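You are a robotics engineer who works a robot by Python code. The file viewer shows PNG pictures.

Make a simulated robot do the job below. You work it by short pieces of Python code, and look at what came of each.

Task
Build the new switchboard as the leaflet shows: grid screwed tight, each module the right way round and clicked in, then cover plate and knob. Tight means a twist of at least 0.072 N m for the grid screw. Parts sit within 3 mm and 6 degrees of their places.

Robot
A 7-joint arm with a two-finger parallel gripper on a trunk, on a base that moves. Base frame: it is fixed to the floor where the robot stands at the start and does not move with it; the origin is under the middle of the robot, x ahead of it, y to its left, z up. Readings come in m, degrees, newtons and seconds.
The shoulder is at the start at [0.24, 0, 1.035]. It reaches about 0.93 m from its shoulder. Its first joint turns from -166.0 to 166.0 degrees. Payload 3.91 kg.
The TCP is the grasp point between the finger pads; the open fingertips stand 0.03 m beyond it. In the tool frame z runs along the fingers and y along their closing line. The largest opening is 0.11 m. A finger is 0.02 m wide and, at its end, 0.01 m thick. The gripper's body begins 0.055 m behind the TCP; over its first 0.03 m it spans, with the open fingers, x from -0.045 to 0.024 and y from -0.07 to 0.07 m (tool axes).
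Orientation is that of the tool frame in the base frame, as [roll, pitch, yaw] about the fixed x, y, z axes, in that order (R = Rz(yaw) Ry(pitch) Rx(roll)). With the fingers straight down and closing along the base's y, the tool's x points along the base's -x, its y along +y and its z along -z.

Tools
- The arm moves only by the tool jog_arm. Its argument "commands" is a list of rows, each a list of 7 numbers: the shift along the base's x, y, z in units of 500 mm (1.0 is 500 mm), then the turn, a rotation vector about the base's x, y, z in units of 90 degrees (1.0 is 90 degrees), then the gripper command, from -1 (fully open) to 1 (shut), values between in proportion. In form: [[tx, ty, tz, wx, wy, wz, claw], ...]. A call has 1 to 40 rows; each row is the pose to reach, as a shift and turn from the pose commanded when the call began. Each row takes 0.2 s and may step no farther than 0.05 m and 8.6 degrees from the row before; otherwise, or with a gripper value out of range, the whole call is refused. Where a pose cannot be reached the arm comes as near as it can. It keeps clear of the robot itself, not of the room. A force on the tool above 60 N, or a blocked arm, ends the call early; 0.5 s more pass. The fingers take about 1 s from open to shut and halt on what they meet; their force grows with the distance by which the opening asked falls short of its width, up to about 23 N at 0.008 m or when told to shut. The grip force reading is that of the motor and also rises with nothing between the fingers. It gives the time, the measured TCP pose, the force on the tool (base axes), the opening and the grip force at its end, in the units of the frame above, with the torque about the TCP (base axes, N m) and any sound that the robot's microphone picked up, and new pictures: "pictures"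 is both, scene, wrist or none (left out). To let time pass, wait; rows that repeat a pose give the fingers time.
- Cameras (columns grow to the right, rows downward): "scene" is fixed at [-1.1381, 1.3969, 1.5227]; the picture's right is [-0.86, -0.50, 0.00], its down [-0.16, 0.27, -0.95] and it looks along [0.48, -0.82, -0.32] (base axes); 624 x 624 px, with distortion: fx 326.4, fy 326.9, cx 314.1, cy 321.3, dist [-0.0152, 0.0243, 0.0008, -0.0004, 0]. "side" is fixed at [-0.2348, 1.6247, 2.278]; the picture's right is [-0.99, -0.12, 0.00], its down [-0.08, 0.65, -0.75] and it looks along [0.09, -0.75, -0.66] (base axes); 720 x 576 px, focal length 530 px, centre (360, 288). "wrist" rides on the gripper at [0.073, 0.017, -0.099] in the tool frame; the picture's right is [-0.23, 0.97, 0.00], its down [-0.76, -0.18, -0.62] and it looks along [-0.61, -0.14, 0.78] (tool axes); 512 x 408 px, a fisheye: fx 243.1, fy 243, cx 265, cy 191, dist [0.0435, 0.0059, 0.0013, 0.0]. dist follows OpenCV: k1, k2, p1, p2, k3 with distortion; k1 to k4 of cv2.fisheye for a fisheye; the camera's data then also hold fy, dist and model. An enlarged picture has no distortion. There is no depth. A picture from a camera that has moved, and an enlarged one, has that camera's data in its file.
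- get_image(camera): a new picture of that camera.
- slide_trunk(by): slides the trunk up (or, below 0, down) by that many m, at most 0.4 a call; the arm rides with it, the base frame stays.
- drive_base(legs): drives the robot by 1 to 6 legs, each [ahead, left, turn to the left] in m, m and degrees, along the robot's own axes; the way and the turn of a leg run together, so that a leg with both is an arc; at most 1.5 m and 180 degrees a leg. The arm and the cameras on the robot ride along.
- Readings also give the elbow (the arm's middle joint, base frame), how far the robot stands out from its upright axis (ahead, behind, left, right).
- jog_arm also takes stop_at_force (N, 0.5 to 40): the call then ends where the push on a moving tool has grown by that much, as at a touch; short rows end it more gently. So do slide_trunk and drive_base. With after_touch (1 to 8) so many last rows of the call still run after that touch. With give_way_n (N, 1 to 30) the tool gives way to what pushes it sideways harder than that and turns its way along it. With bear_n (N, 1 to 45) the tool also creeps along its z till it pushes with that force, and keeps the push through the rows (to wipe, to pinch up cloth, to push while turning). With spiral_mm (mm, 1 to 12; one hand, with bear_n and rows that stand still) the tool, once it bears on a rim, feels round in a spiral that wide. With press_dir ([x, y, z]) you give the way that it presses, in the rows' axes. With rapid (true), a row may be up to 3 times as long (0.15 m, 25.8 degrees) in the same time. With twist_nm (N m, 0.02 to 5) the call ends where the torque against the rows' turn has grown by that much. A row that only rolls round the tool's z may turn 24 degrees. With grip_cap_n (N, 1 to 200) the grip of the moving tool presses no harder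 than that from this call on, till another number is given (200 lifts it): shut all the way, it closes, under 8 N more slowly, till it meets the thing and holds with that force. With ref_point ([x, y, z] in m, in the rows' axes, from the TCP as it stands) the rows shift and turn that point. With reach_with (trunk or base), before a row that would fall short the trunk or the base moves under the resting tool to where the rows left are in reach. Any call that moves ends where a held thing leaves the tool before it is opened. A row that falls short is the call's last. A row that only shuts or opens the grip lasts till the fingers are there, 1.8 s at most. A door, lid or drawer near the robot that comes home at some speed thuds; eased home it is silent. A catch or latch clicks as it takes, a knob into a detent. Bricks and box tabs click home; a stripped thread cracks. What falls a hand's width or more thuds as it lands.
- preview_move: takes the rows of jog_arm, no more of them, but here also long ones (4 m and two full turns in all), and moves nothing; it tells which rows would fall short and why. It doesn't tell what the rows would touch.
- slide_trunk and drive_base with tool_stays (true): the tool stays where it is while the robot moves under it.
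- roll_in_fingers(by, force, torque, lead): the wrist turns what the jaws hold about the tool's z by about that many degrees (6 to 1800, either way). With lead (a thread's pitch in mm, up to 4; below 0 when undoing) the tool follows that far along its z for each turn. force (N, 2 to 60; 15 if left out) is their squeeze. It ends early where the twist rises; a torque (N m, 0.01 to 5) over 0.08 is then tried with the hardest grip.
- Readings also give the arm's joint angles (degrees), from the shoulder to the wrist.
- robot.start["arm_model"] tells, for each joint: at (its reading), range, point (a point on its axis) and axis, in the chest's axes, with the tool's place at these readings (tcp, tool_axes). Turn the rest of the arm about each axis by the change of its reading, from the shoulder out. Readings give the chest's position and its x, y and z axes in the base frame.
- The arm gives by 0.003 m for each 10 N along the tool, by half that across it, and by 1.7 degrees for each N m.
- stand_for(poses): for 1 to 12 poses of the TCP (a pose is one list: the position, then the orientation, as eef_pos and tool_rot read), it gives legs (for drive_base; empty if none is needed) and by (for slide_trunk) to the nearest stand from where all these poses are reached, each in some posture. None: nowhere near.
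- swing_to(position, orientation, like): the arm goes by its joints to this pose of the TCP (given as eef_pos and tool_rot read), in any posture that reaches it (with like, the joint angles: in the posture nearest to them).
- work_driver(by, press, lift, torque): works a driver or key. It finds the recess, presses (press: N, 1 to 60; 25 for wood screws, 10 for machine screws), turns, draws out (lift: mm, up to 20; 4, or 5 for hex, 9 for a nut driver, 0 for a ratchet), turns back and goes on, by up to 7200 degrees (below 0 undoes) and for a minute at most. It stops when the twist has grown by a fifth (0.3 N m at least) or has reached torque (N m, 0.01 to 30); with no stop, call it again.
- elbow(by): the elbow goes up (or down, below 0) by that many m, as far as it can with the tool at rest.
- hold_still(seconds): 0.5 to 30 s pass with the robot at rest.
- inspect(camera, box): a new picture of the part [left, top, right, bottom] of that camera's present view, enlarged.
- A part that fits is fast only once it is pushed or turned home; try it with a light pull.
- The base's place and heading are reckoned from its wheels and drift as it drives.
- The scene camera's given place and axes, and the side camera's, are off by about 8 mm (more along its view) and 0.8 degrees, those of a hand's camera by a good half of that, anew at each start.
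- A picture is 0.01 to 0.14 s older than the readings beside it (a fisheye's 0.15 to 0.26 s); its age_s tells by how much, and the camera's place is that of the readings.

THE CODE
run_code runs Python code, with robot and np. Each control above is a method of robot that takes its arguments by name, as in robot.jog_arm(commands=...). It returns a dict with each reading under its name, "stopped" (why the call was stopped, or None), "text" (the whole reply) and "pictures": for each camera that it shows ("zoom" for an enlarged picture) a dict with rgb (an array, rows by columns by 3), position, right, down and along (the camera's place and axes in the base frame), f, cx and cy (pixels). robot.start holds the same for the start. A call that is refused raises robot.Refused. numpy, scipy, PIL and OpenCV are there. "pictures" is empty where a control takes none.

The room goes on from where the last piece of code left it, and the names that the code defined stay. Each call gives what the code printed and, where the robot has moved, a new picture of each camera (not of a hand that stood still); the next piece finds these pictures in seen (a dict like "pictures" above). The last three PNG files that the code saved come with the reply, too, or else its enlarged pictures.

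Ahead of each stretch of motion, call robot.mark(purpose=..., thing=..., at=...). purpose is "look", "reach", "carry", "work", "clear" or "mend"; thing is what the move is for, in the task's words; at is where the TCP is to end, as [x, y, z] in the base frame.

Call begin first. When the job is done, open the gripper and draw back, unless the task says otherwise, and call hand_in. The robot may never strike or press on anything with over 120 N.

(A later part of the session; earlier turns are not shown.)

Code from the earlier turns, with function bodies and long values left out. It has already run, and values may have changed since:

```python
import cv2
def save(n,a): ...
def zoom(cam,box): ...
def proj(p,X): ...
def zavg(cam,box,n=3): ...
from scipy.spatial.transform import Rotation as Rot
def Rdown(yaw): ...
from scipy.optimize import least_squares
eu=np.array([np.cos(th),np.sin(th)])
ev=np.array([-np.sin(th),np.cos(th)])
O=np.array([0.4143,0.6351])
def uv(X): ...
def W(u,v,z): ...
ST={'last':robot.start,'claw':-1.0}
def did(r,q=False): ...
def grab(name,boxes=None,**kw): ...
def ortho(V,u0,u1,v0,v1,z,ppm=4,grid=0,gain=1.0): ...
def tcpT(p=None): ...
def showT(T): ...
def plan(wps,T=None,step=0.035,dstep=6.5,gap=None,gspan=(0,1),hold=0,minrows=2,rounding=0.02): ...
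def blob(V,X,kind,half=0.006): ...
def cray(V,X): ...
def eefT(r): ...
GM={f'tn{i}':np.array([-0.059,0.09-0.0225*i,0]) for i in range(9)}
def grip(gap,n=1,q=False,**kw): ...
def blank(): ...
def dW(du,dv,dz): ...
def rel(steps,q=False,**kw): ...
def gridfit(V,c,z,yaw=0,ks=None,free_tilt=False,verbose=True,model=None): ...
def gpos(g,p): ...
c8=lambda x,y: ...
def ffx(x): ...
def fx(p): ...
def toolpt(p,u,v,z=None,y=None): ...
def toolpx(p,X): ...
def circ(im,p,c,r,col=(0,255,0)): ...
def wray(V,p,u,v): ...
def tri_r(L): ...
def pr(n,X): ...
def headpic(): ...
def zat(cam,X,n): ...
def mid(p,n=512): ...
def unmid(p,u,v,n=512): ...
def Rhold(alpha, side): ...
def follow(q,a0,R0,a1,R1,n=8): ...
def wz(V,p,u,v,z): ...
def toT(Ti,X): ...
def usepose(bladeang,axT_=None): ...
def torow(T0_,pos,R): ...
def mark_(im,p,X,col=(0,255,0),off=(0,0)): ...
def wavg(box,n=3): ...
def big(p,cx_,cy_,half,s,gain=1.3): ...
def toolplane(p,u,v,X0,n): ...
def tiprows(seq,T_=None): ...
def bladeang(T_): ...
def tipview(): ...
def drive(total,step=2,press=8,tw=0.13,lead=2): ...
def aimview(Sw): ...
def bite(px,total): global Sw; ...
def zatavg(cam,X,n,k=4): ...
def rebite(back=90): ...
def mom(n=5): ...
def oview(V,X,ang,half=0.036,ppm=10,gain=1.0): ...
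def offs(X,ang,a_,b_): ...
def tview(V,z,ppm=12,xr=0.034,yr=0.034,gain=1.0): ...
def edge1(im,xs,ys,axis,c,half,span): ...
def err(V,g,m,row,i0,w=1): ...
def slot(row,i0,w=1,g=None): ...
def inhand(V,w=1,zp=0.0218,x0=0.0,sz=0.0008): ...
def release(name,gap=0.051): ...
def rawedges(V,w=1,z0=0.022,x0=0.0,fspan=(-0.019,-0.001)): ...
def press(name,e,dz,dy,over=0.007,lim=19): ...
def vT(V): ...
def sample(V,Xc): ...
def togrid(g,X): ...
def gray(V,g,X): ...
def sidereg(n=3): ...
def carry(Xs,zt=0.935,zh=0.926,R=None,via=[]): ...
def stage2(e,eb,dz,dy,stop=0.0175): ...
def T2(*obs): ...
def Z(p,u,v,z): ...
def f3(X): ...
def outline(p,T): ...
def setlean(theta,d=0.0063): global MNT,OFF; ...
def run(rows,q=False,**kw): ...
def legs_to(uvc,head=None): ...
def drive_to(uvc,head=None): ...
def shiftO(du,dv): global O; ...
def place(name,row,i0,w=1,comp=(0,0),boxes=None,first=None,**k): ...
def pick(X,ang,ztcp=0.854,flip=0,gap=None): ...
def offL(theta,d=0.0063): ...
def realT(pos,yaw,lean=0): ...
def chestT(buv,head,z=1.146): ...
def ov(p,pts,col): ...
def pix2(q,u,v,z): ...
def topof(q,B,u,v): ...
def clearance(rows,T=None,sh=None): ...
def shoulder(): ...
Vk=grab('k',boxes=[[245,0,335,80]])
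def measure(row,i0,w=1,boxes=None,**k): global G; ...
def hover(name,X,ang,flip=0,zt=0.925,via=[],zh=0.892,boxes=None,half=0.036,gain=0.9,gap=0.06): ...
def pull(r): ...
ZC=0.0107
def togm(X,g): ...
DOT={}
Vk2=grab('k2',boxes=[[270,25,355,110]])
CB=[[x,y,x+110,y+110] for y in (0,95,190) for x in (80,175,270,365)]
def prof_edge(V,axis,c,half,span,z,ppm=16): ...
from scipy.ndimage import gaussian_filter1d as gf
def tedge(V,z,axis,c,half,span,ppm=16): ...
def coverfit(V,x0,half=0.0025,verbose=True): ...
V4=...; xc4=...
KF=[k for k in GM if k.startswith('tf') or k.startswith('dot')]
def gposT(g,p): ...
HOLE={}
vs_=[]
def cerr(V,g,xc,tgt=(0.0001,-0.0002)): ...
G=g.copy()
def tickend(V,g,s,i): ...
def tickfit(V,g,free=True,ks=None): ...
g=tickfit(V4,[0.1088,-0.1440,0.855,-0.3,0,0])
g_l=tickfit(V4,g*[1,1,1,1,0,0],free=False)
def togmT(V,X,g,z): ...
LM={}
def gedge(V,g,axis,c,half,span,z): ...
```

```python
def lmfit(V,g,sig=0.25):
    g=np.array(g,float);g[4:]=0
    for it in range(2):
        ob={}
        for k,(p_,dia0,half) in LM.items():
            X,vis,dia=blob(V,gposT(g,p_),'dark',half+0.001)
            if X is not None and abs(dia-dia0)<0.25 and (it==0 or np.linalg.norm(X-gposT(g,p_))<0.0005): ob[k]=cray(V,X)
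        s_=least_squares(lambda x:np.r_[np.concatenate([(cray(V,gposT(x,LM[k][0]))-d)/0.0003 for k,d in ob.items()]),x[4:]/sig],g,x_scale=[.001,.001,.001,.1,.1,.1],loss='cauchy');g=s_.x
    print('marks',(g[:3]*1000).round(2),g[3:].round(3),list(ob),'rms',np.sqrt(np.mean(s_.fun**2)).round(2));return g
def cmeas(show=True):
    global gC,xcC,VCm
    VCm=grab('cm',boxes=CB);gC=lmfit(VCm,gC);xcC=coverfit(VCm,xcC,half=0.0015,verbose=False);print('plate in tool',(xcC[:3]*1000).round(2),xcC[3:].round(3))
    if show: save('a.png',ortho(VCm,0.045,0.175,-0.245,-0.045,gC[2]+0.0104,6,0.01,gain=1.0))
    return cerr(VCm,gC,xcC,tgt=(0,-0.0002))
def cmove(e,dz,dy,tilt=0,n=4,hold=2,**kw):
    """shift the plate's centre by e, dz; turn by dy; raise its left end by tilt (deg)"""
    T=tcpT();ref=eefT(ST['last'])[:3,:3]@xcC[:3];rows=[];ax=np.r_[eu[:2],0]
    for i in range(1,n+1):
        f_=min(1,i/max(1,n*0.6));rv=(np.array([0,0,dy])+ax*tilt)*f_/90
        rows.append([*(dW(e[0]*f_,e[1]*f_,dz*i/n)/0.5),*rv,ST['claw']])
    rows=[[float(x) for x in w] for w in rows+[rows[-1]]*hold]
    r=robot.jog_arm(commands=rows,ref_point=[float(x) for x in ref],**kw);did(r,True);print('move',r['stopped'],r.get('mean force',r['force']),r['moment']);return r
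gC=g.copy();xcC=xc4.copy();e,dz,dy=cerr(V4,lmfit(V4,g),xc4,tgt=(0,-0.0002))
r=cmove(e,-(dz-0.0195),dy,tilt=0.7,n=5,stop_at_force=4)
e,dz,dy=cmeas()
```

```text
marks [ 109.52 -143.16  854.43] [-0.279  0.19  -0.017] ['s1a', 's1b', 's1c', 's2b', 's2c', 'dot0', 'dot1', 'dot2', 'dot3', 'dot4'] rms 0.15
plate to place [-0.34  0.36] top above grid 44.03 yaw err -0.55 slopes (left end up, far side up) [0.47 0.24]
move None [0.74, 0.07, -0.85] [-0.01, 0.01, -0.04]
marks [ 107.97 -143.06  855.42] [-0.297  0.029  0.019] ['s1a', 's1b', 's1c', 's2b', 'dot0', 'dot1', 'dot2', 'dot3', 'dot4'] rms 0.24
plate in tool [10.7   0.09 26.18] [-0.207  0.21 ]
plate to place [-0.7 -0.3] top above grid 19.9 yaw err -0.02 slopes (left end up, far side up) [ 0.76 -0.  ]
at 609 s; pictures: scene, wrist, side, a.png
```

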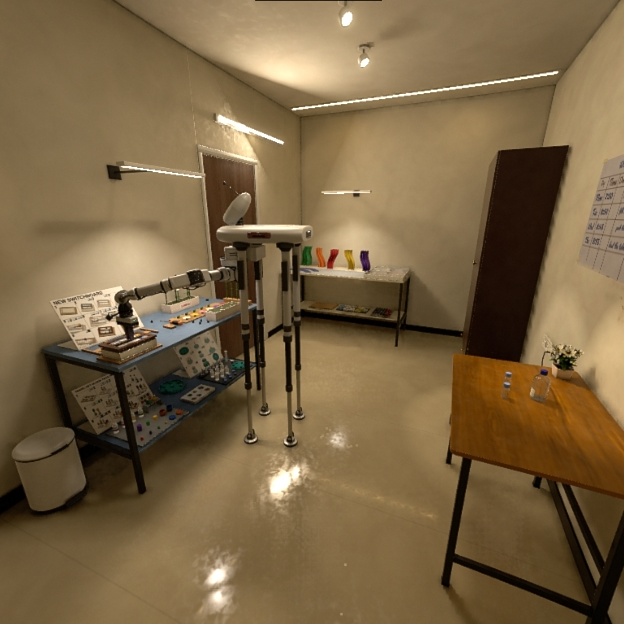

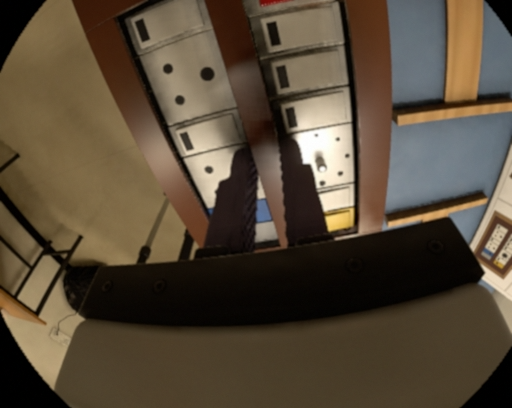

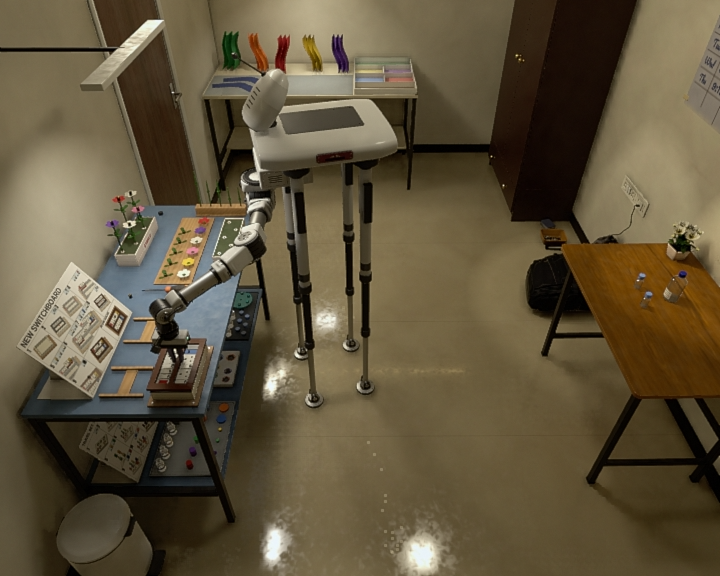

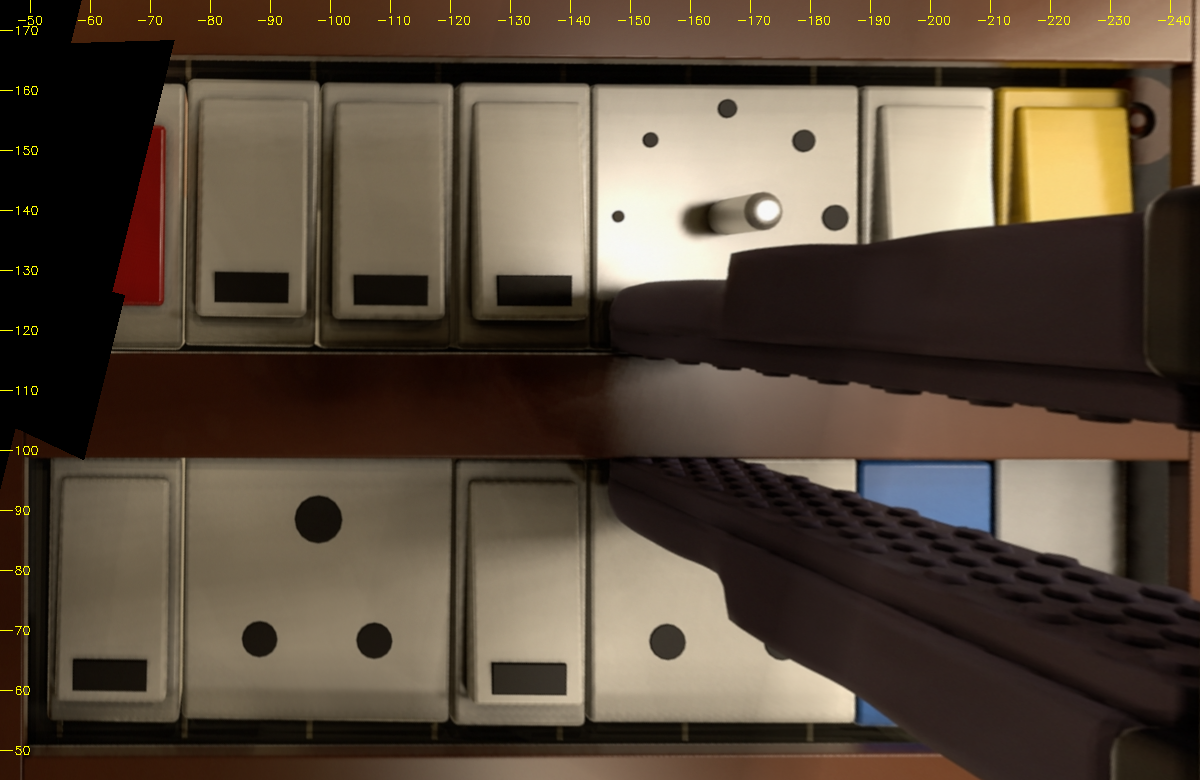

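```python
r=cmove(e,-(dz-0.0165),0,tilt=0,n=3,stop_at_force=4)
e,dz,dy=cmeas()
```

```text
move None [-0.29, 0.24, -0.74] [-0.02, 0.0, -0.02]
marks [ 108.55 -144.14  854.25] [-0.305  0.027  0.036] ['s1a', 's1b', 's1c', 's2b', 'dot0', 'dot1', 'dot2', 'dot3', 'dot4'] rms 0.24
plate in tool [10.67  0.08 26.17] [-0.197  0.218]
plate to place [0.47 0.34] top above grid 16.36 yaw err -0.007 slopes (left end up, far side up) [ 0.79 -0.02]
at 611 s; pictures: scene, wrist, side, a.png
```

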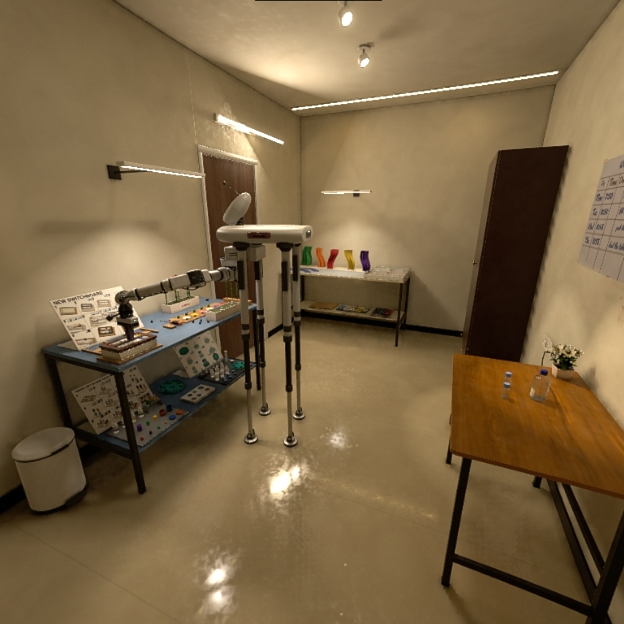

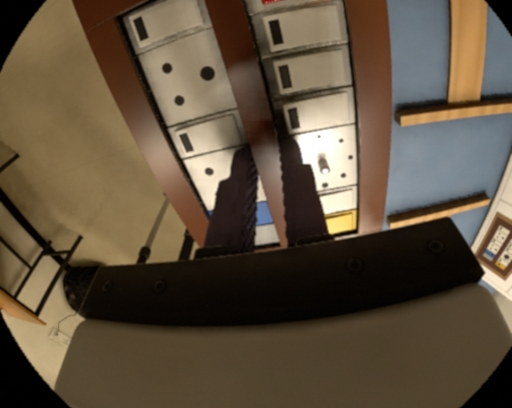

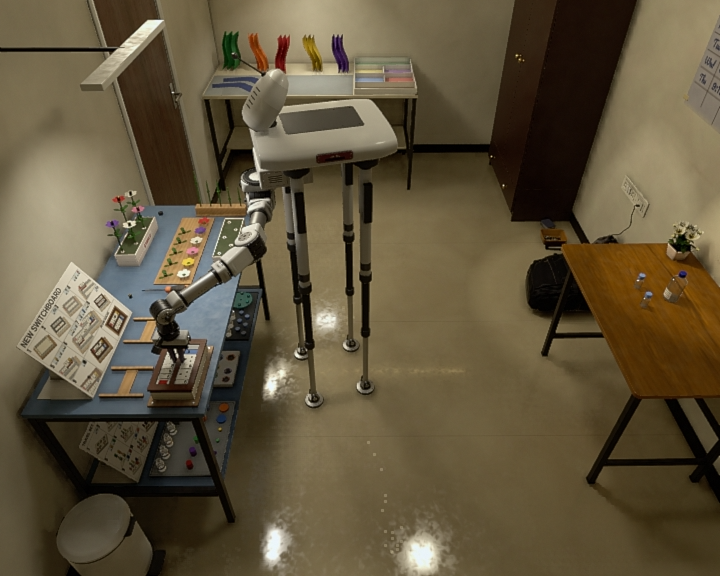

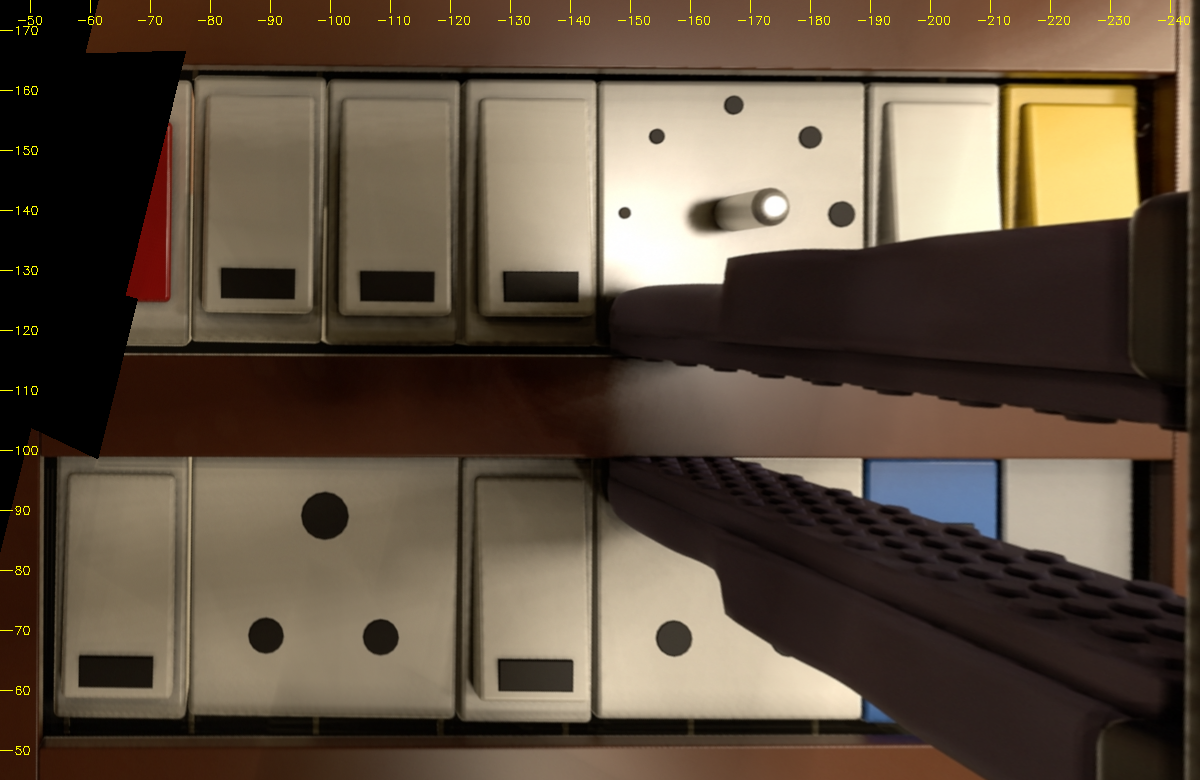

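```python
r=cmove(e*0.7,-0.0026,0,tilt=0,n=4,stop_at_force=3.5)
e,dz,dy=cmeas()
```

```text
move None [-0.62, -0.55, 2.75] [-0.02, -0.02, -0.01]
marks [ 107.89 -143.9   855.36] [-0.258  0.061 -0.003] ['s1a', 's1b', 's1c', 's2b', 'dot0', 'dot1', 'dot2', 'dot3', 'dot4'] rms 0.26
plate in tool [10.68  0.09 26.18] [-0.172  0.208]
plate to place [-0.11  0.09] top above grid 14.9 yaw err 0.033 slopes (left end up, far side up) [0.81 0.03]
at 612 s; pictures: scene, wrist, side, a.png
```

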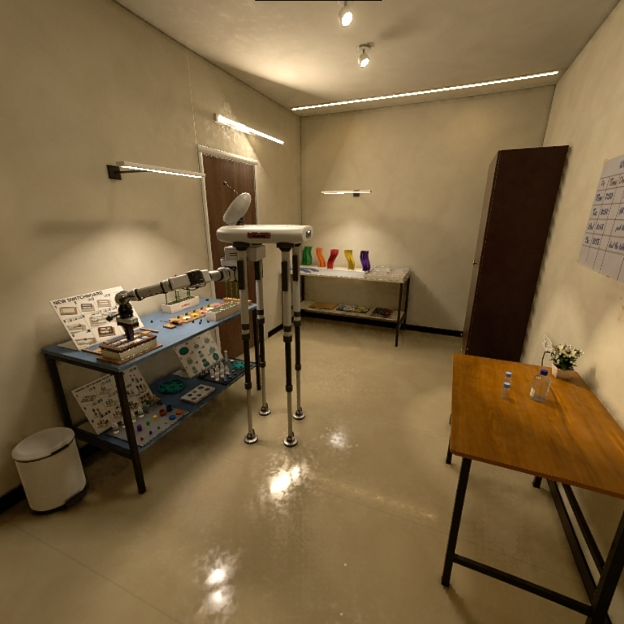

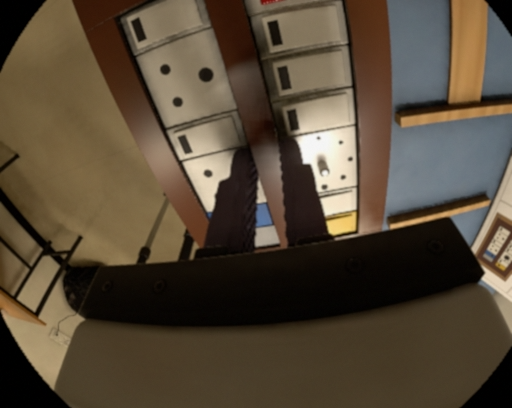

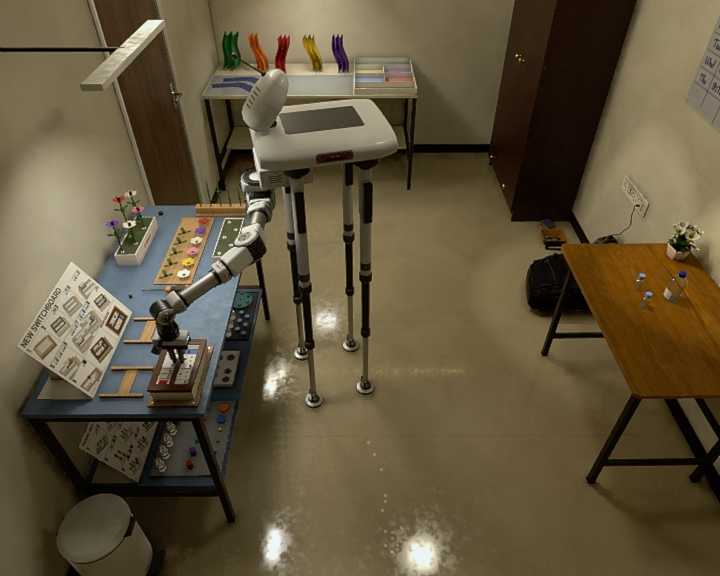

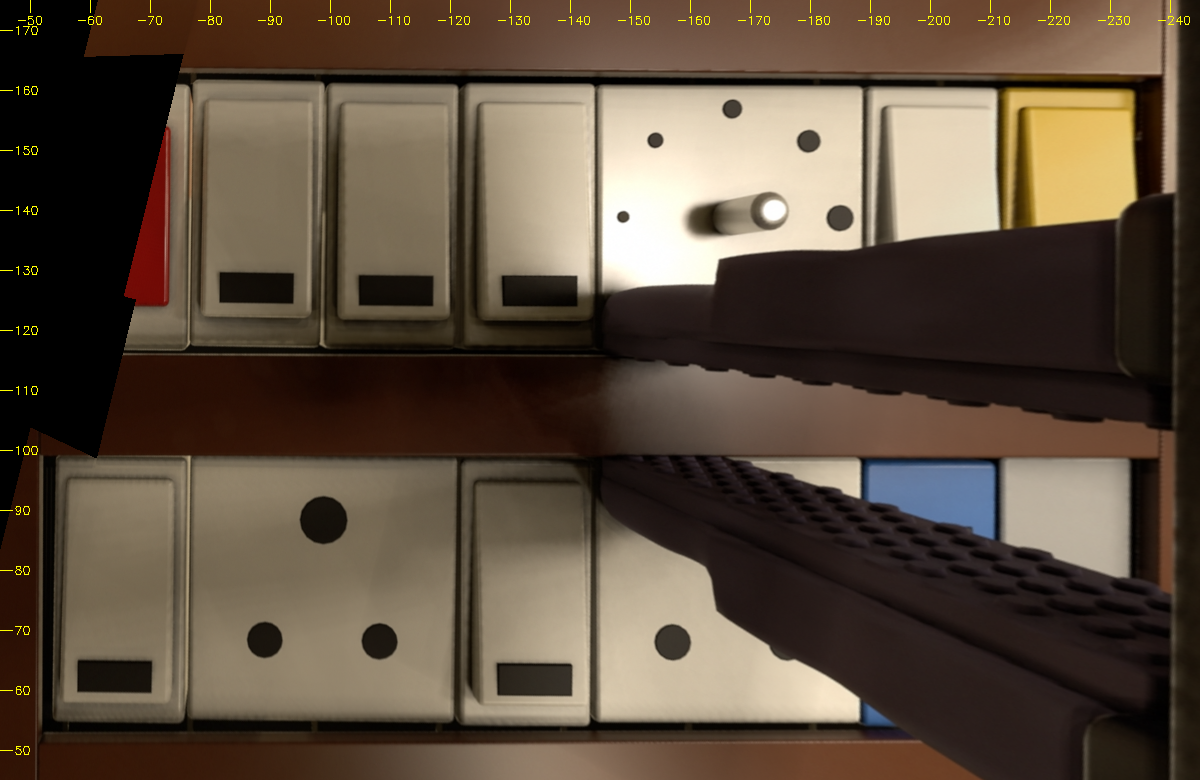

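```python
p=tcpT()[:3,3];robot.mark(purpose='clear',thing='cover plate',at=p.tolist())
r=grip(0.023,q=True);print(r['text'])
x0=xcC.copy()
V5=grab('c5',boxes=CB);gC=lmfit(V5,gC)
for dzz in (0.001,0.004,0.007,0.010):
    x0=xcC.copy();x0[2]+=dzz;x0[4]=1.0
    try: xx=coverfit(V5,x0,half=0.0015);cerr(V5,gC,xx,tgt=(0,-0.0002))
    except Exception as ex: print(ex)
save('a.png',ortho(V5,0.025,0.195,-0.245,-0.045,gC[2]+0.0104,5,0.01,gain=1.1))
pz=zavg('side',[135,330,225,402],6);save('b.png',np.clip(pz['rgb']*1.3,0,255).astype(np.uint8))
```

```text
time_s: 613.0
eef_pos: [0.5467, 0.4913, 0.8978]
tool_rot: [179.9, -0.6, 96.9]
force: [1.8, 1.4, 4.3]
mean force: [0.41, 0.14, 3.98]
moment: [-0.03, 0.03, 0.01]
finger_gap: 0.0229
gripper_force: 0.0
joint angles: [-83.0, 96.6, 109.1, 62.2, 75.4, 76.1, -51.2]
elbow: [0.3266, 0.2126, 1.1796]
joints allow a turn about the tool's z of: [220.0, -120.0]
trunk travel left (down, up): [-0.662, 0.02]
robot x, y, heading: [0.1621, -0.2315, 22.1]
stands out: [0.686, 0.34, 0.619, 0.34]
chest position: [0.294, -0.1812, 1.1466]
chest axes: [[0.9267, 0.3758, 0.0002], [-0.3758, 0.9267, 0.0002], [-0.0001, -0.0003, 1.0]]
marks [ 109.19 -144.44  855.69] [-0.39   0.044  0.103] ['s1a', 's1b', 's1c', 's2b', 'dot0', 'dot1', 'dot2', 'dot3'] rms 0.27
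plate in tool [-16.35  84.31 -87.06] yaw,pitch [ 0.011 -0.142] n 10 3 res [-0.   0.  -0.1  0.2  0.1 -0.1 -0.  -0.  -0.   0.  -5.4 -0.1]
plate to place [-85.08  29.4 ] top above grid 127.98 yaw err 0.268 slopes (left end up, far side up) [0.47 0.06]
code139:8: RuntimeWarning: invalid value encountered in scalar divide
  return (t[i-3:i+4]*w).sum()/w.sum(),d[i]
<string>:18: RuntimeWarning: divide by zero encountered in divide
<string>:18: RuntimeWarning: invalid value encountered in divide
plate in tool [ 10.68 115.2  -94.51] yaw,pitch [-18.903   0.   ] n 1 0 res [389.6   0.    0. ]
plate to place [-116.26    2.81] top above grid 135.75 yaw err -18.647 slopes (left end up, far side up) [0.56 0.26]
plate in tool [ 9.67 -3.88 26.3 ] yaw,pitch [-0.093 -0.864] n 10 3 res [ 0.   0.1  0.  -0.1 -0.2  0.   0.1 -0.   0.3 -4.5 -0.2 -0.4]
plate to place [2.68 1.18] top above grid 14.81 yaw err 0.165 slopes (left end up, far side up) [-0.25  0.06]
plate in tool [ 9.66 -3.99 26.06] yaw,pitch [ 0.071 -1.232] n 10 3 res [ 0.   0.1  0.  -0.1 -0.2  0.1  0.1 -0.   0.3 -3.7 -0.2 -0.6]
plate to place [2.78 1.19] top above grid 15.05 yaw err 0.329 slopes (left end up, far side up) [-0.62  0.06]
at 613 s; pictures: scene, wrist, side, a.png, b.png
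```

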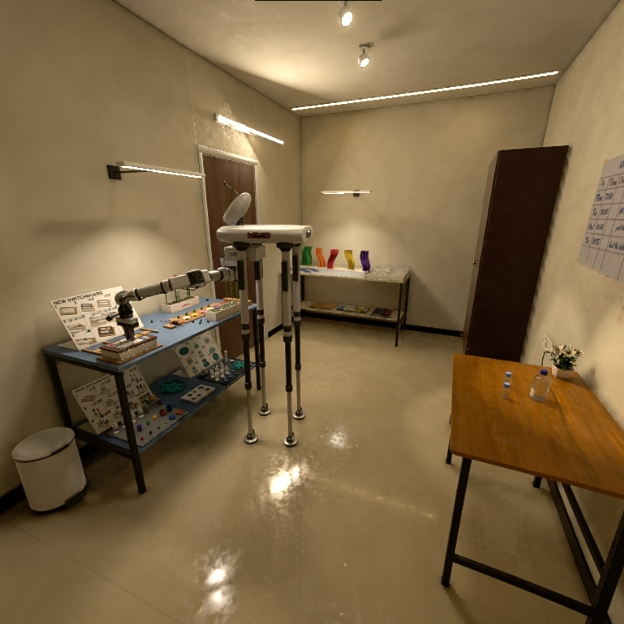

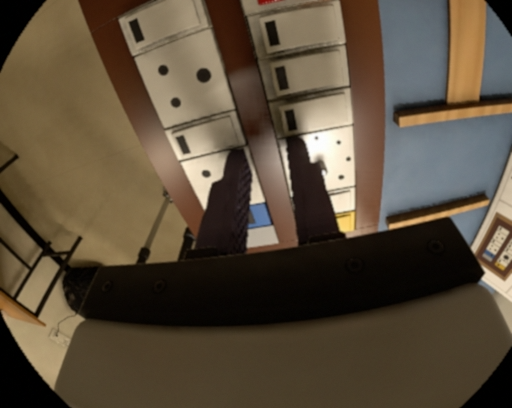

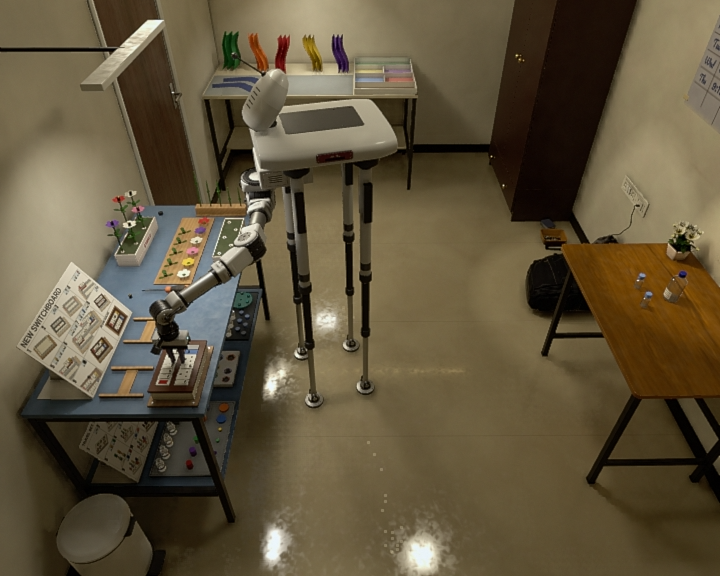

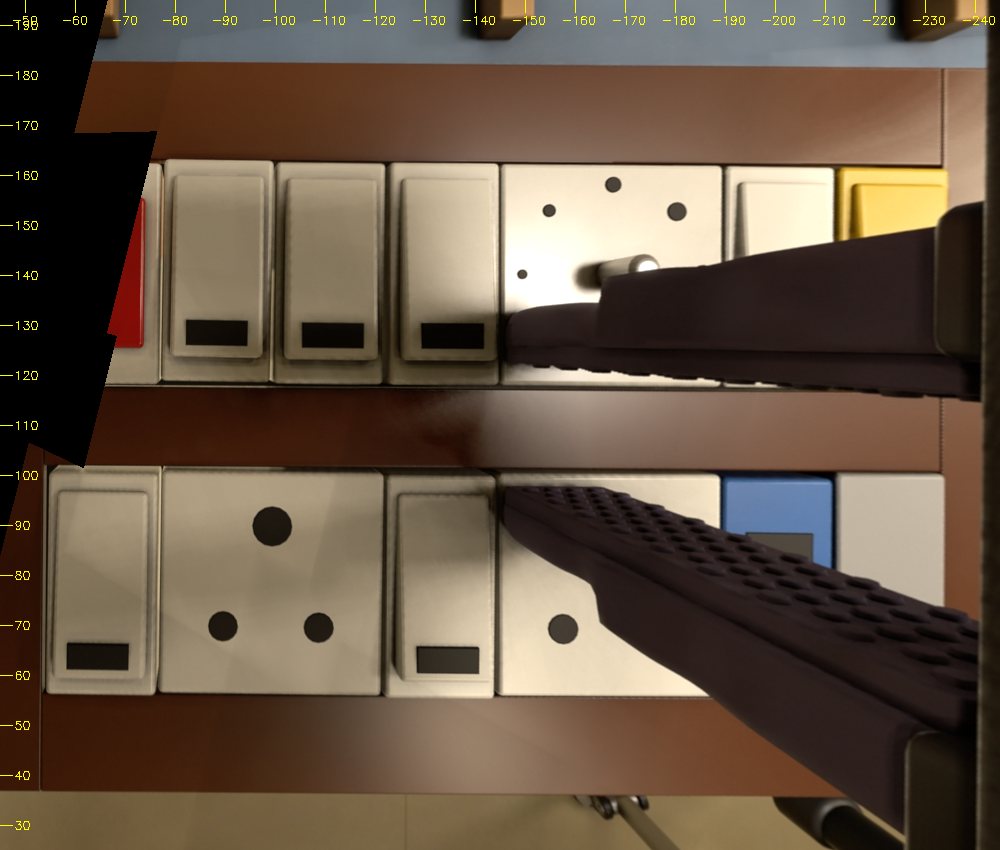

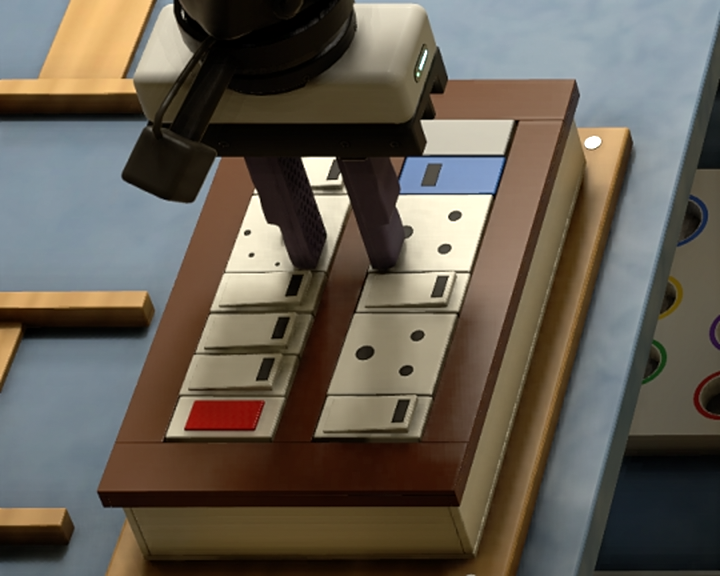

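```python
x0=xcC.copy();x0[2]+=0.0058;x0[4]=-0.5;x0[1]=-0.0012;x0[0]=0.011
xx=coverfit(V5,x0,half=0.002);e5,h5,_=cerr(V5,gC,xx,tgt=(0,-0.0002))
T=tcpT(V5['full']);S=gpos(gC,[0,0,0]);d=uv(S)-uv(T[:3,3]);dyaw=gC[3]-(np.degrees(np.arctan2(T[:2,0]@ev,T[:2,0]@eu))-90);print(d,dyaw)
robot.mark(purpose='work',thing='cover plate',at=[S[0],S[1],0.891])
st=[(0,0,0.006,0,0.023),(d[0]*.5,d[1]*.4,0.015,0,0.023),(d[0],d[1]*.9,0.018,0,0.04),(d[0],d[1],0.018,0,0.07),(d[0],d[1],0.017,0,0.11),(d[0],d[1],0.014,0,0.11),(d[0],d[1],0.010,0,0.11),(d[0],d[1],0.008,0,0.11),(d[0],d[1],0.008,0,0.11),(d[0],d[1],0.008,0,0.11)]
r=rel(st,q=True);print(r['finger_gap'],r['force'],r['stopped'])
V6=grab('c6',boxes=CB);gC=lmfit(V6,gC);T=tcpT(V6['full']);tip=T[:3,:3]@[0,0,0.03]+T[:3,3];S=gpos(gC,[0,0,0]);print('tip to centre',((uv(S)-uv(tip))*1000).round(2),'tips above grid',round((tip[2]-S[2])*1000,2))
save('a.png',ortho(V6,0.025,0.195,-0.245,-0.045,tip[2],5,0.01,gain=1.1))
```

```text
plate in tool [10.94 -1.42 31.94] yaw,pitch [-0.217 -0.568] n 17 3 res [-0.   0.  -0.   0.  -0.1 -0.   0.1  0.3 -0.4 -1.7  2.5  2.2 -2.7  0.1
  0.4 -0.2 -5.4 -0.  -0.3]
plate to place [ 0.19 -0.12] top above grid 9.19 yaw err 0.041 slopes (left end up, far side up) [0.04 0.06]
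[-0.0010613  0.0113728] 0.2568340183430336
0.1097 [-0.3, -0.7, 0.2] None
marks [ 109.52 -144.27  855.19] [-0.32   0.018  0.005] ['s1a', 's1b', 's1c', 's2b', 's2c', 'dot0', 'dot1', 'dot2', 'dot3', 'dot4'] rms 0.24
tip to centre [ 0.87 -0.38] tips above grid 17.71
at 615 s; pictures: scene, wrist, side, a.png
```

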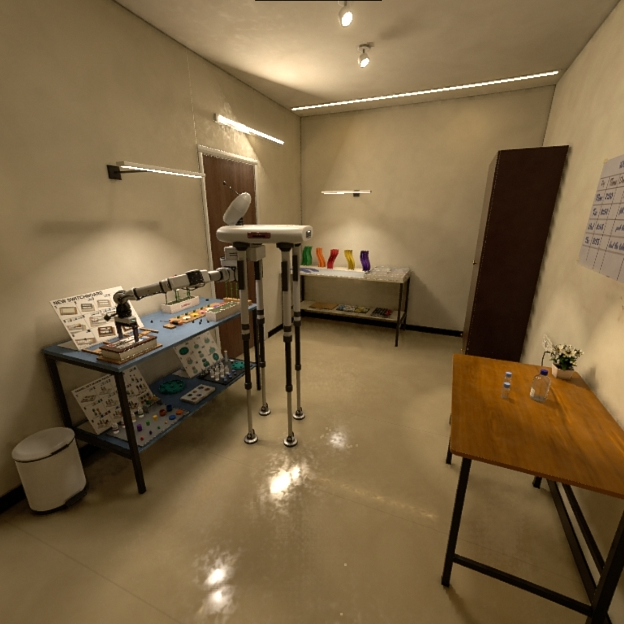

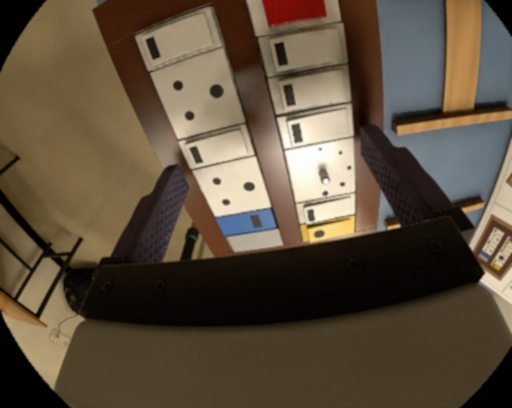

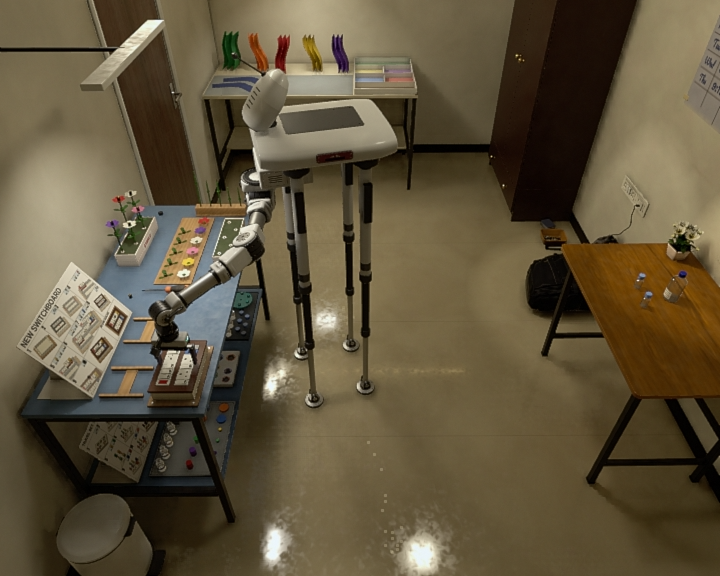

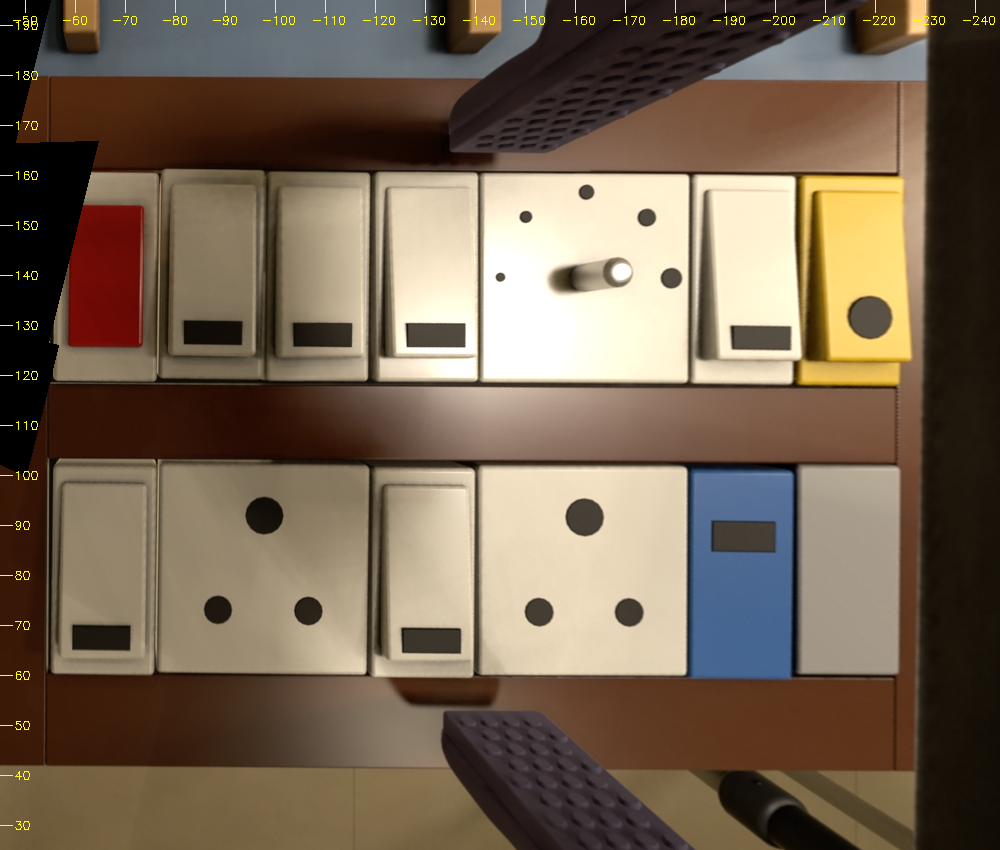

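```python
n=11;st=[(0.0006*min(1,i/2),-0.0003*min(1,i/2),-0.002*i) for i in range(1,n+1)]
r=rel(st,stop_at_force=22,q=True);print(r['text'])
V7=grab('c7',boxes=CB);gC=lmfit(V7,gC);T=tcpT(V7['full']);tip=T[:3,:3]@[0,0,0.03]+T[:3,3];S=gpos(gC,[0,0,0]);print('tip to centre',((uv(S)-uv(tip))*1000).round(2),'tips above grid',round((tip[2]-S[2])*1000,2))
c_=np.linalg.inv(T)@np.r_[tip[2]*np.array([0,0,1])+S*[1,1,0],1]
xx=coverfit(V7,[c_[0],c_[1],0.0305,-0.1,-0.4],half=0.002);cerr(V7,gC,xx,tgt=(0,-0.0002))
pz=zavg('side',[135,330,225,402],6);save('b.png',np.clip(pz['rgb']*1.3,0,255).astype(np.uint8))
```

```text
time_s: 617.5
eef_pos: [0.543, 0.5018, 0.8947]
tool_rot: [179.9, -0.8, 97.0]
force: [1.3, -2.6, 21.2]
moment: [-0.25, 0.33, -0.02]
finger_gap: 0.1099
gripper_force: 0.1
joint angles: [-81.6, 95.5, 109.2, 58.2, 75.4, 76.3, -48.9]
elbow: [0.3322, 0.2166, 1.1717]
joints allow a turn about the tool's z of: [220.0, -120.0]
trunk travel left (down, up): [-0.662, 0.02]
robot x, y, heading: [0.1621, -0.2315, 22.1]
stands out: [0.697, 0.34, 0.63, 0.34]
chest position: [0.293, -0.1822, 1.1475]
chest axes: [[0.9267, 0.3758, 0.0014], [-0.3758, 0.9267, 0.0014], [-0.0008, -0.0018, 1.0]]
heard: snap
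marks [ 108.83 -144.82  854.93] [-0.364  0.044  0.054] ['s1a', 's1b', 's1c', 's2b', 's2c', 'dot0', 'dot1', 'dot2', 'dot3', 'dot4'] rms 0.29
tip to centre [ 1.13 -0.03] tips above grid 7.76
plate in tool [-0.07  1.03 29.82] yaw,pitch [-0.149 -0.73 ] n 14 3 res [ 0.1  0.  -0.1 -0.  -0.2  4.9  0.4 -0.3 -1.5  2.7  0.1  5.7  6.  -0.4
 -0.  -0.4]
plate to place [ 0.1  -0.15] top above grid 7.95 yaw err 0.009 slopes (left end up, far side up) [-0.04  0.11]
at 618 s; pictures: scene, wrist, side, b.png
```

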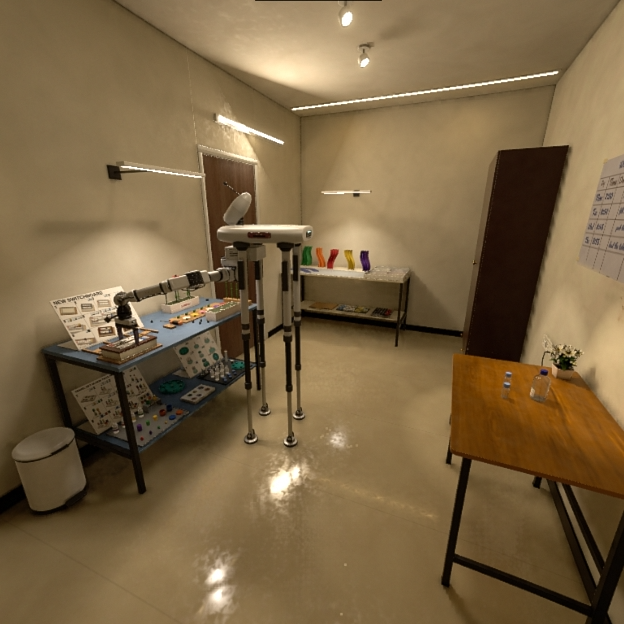

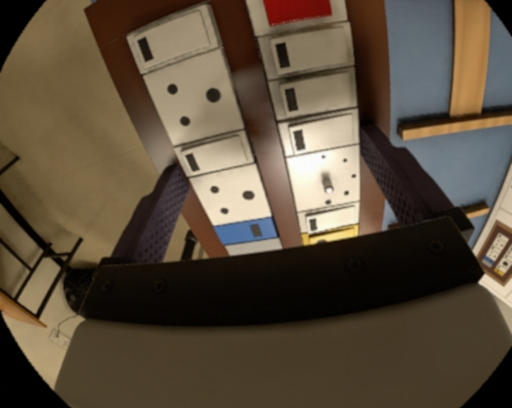

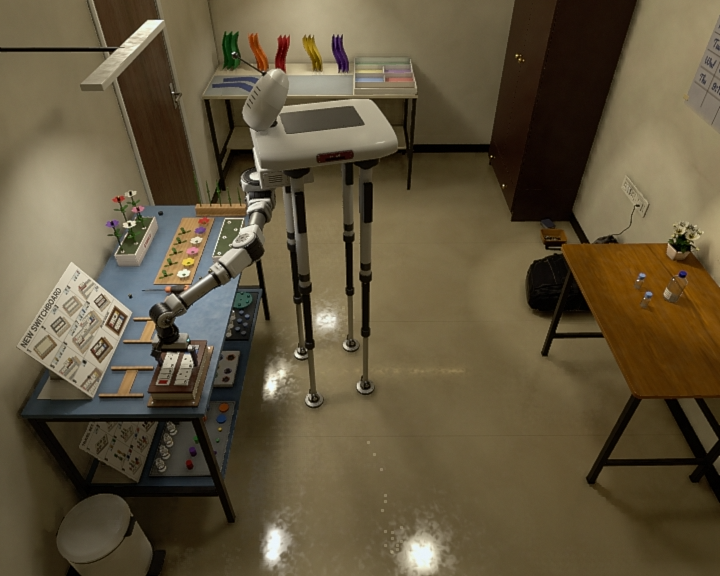

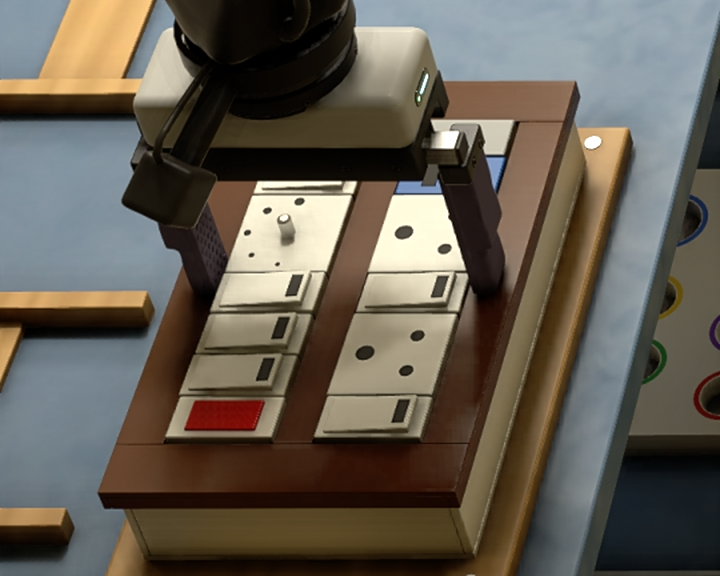

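```python
Xk=W(0.471,-1.183,0.806)
pa=zatavg('side',Xk,24,12);pb=zatavg('scene',Xk,20,12)
def crop2(p,X,n):
    u,v=proj(fx(p),X)[0];im=p['rgb'].astype(np.float32);M=np.float32([[1,0,n-u],[0,1,n-v]]);return np.clip(cv2.warpAffine(im,M,(2*n,2*n))*1.6,0,255).astype(np.uint8)
for p in (pa,pb): print(p['f'],np.linalg.norm(Xk-p['position']),'px/mm',p['f']/((Xk-p['position'])@p['along'])/1000,'elev',np.degrees(np.arcsin((p['position'][2]-Xk[2])/np.linalg.norm(Xk-p['position']))))
save('a.png',np.hstack([crop2(pa,Xk,200),crop2(pb,Xk,200)]))
pz=zoom('wrist',[295,150,360,215]);save('b.png',pz['rgb']);pS=pz
print(showT(vT(Vk)),showT(vT(Vk2)))
save('c.png',np.clip(Vk2['tiles'][0]['rgb']*1.8,0,255).astype(np.uint8))
```

```text
8474.4 2.8675166030303916 px/mm 3.1849423075731633 elev 30.886307207558612
5112.2 2.9630936530402994 px/mm 1.8227631073797206 elev 13.997265170092561
uv [ 0.4378 -1.205 ] z 0.9704 xyz [ 1.0092 -0.5068  0.9704] rpy [129.78  -2.31  98.4 ] uv [ 0.4794 -1.1395] z 0.9896 xyz [ 1.0419 -0.4364  0.9896] rpy [141.43   0.62 -48.64]
at 618 s; pictures: a.png, b.png, c.png
```

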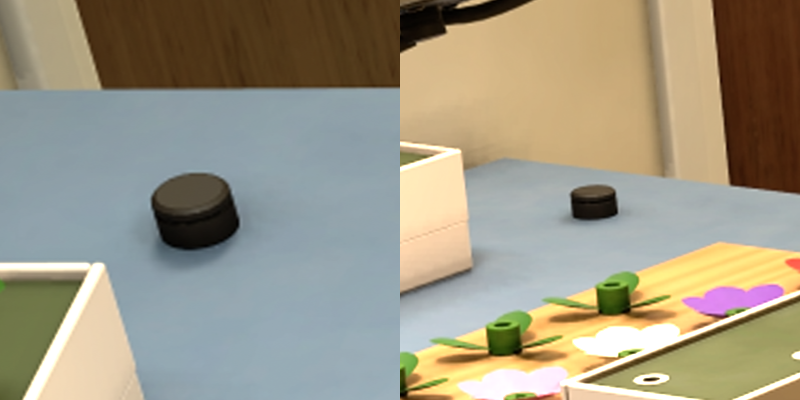

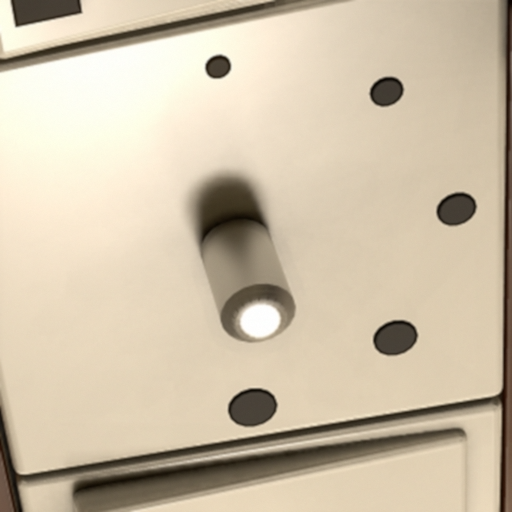

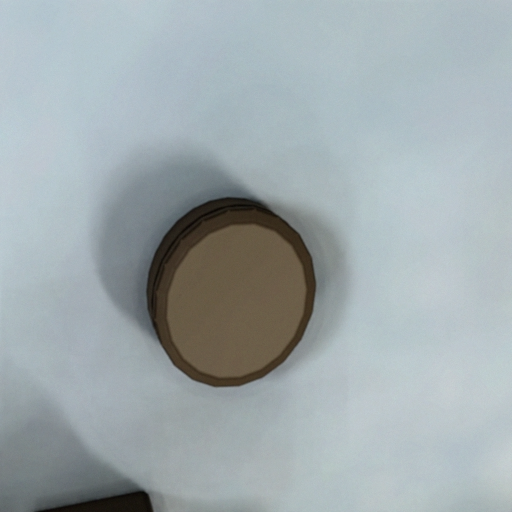

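```python
setlean(-12,d=0.008)
XN=W(0.4711,-1.184,0.8105);RN=Rdown(-27.5);T=tcpT();p=T[:3,3]
w_=[(np.r_[p[:2],0.93],None),(W(0.19,-0.42,0.96),Rdown(70)),(W(0.31,-0.80,0.975),Rdown(20)),(W(0.365,-1.02,0.975),Rdown(-12)),(W(0.45,-1.17,0.925),RN),(np.r_[XN[:2],0.872],None)]
rw=plan(w_,gap=0.045,gspan=(0.15,0.5),hold=2,step=0.04,dstep=7.5,rounding=0.025);c=clearance(rw,sh=shoulder());pv=robot.preview_move(commands=rw[:40])['text'];print(len(rw),c,pv)
if 'every row' in pv and min(c.values())>0.02:
    robot.mark(purpose='reach',thing='knob',at=[XN[0],XN[1],0.833])
    r=run(rw);print('elbow',f3(r['elbow']),showT(tcpT()));VN=grab('n',boxes=[[200,70,290,160],[240,70,330,160],[200,120,290,210],[240,120,330,210]]);save('a.png',oview(VN,XN,55,half=0.025,ppm=14,gain=1.8))
```

```text
34 {'pink': 0.05, 'white2': 0.044, 's1': 0.067, 'wall': 0.077} every row is in reach
time_s:624.4 | eef_pos:[1.0358, -0.4784, 0.8617] | tool_rot:[-180.0, -11.9, -27.7] | force:[0.0, 0.4, 0.1] | moment:[-0.01, -0.02, 0.02] | finger_gap:0.0448 | gripper_force:0.1 | joint angles:[27.5, 86.7, 100.8, 44.3, 89.3, 69.2, -23.2]
    None ['mean force: [0.51, 0.21, 0.0]', "joints allow a turn about the tool's z of: [190.0, -150.0]"]
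elbow [ 209. -879. 1123.] uv [ 0.4708 -1.1831] z 0.8610 xyz [ 1.0391 -0.4808  0.861 ] rpy [-1.7992e+02  1.4000e-01 -2.7660e+01]
at 624 s; pictures: scene, wrist, side, a.png
```

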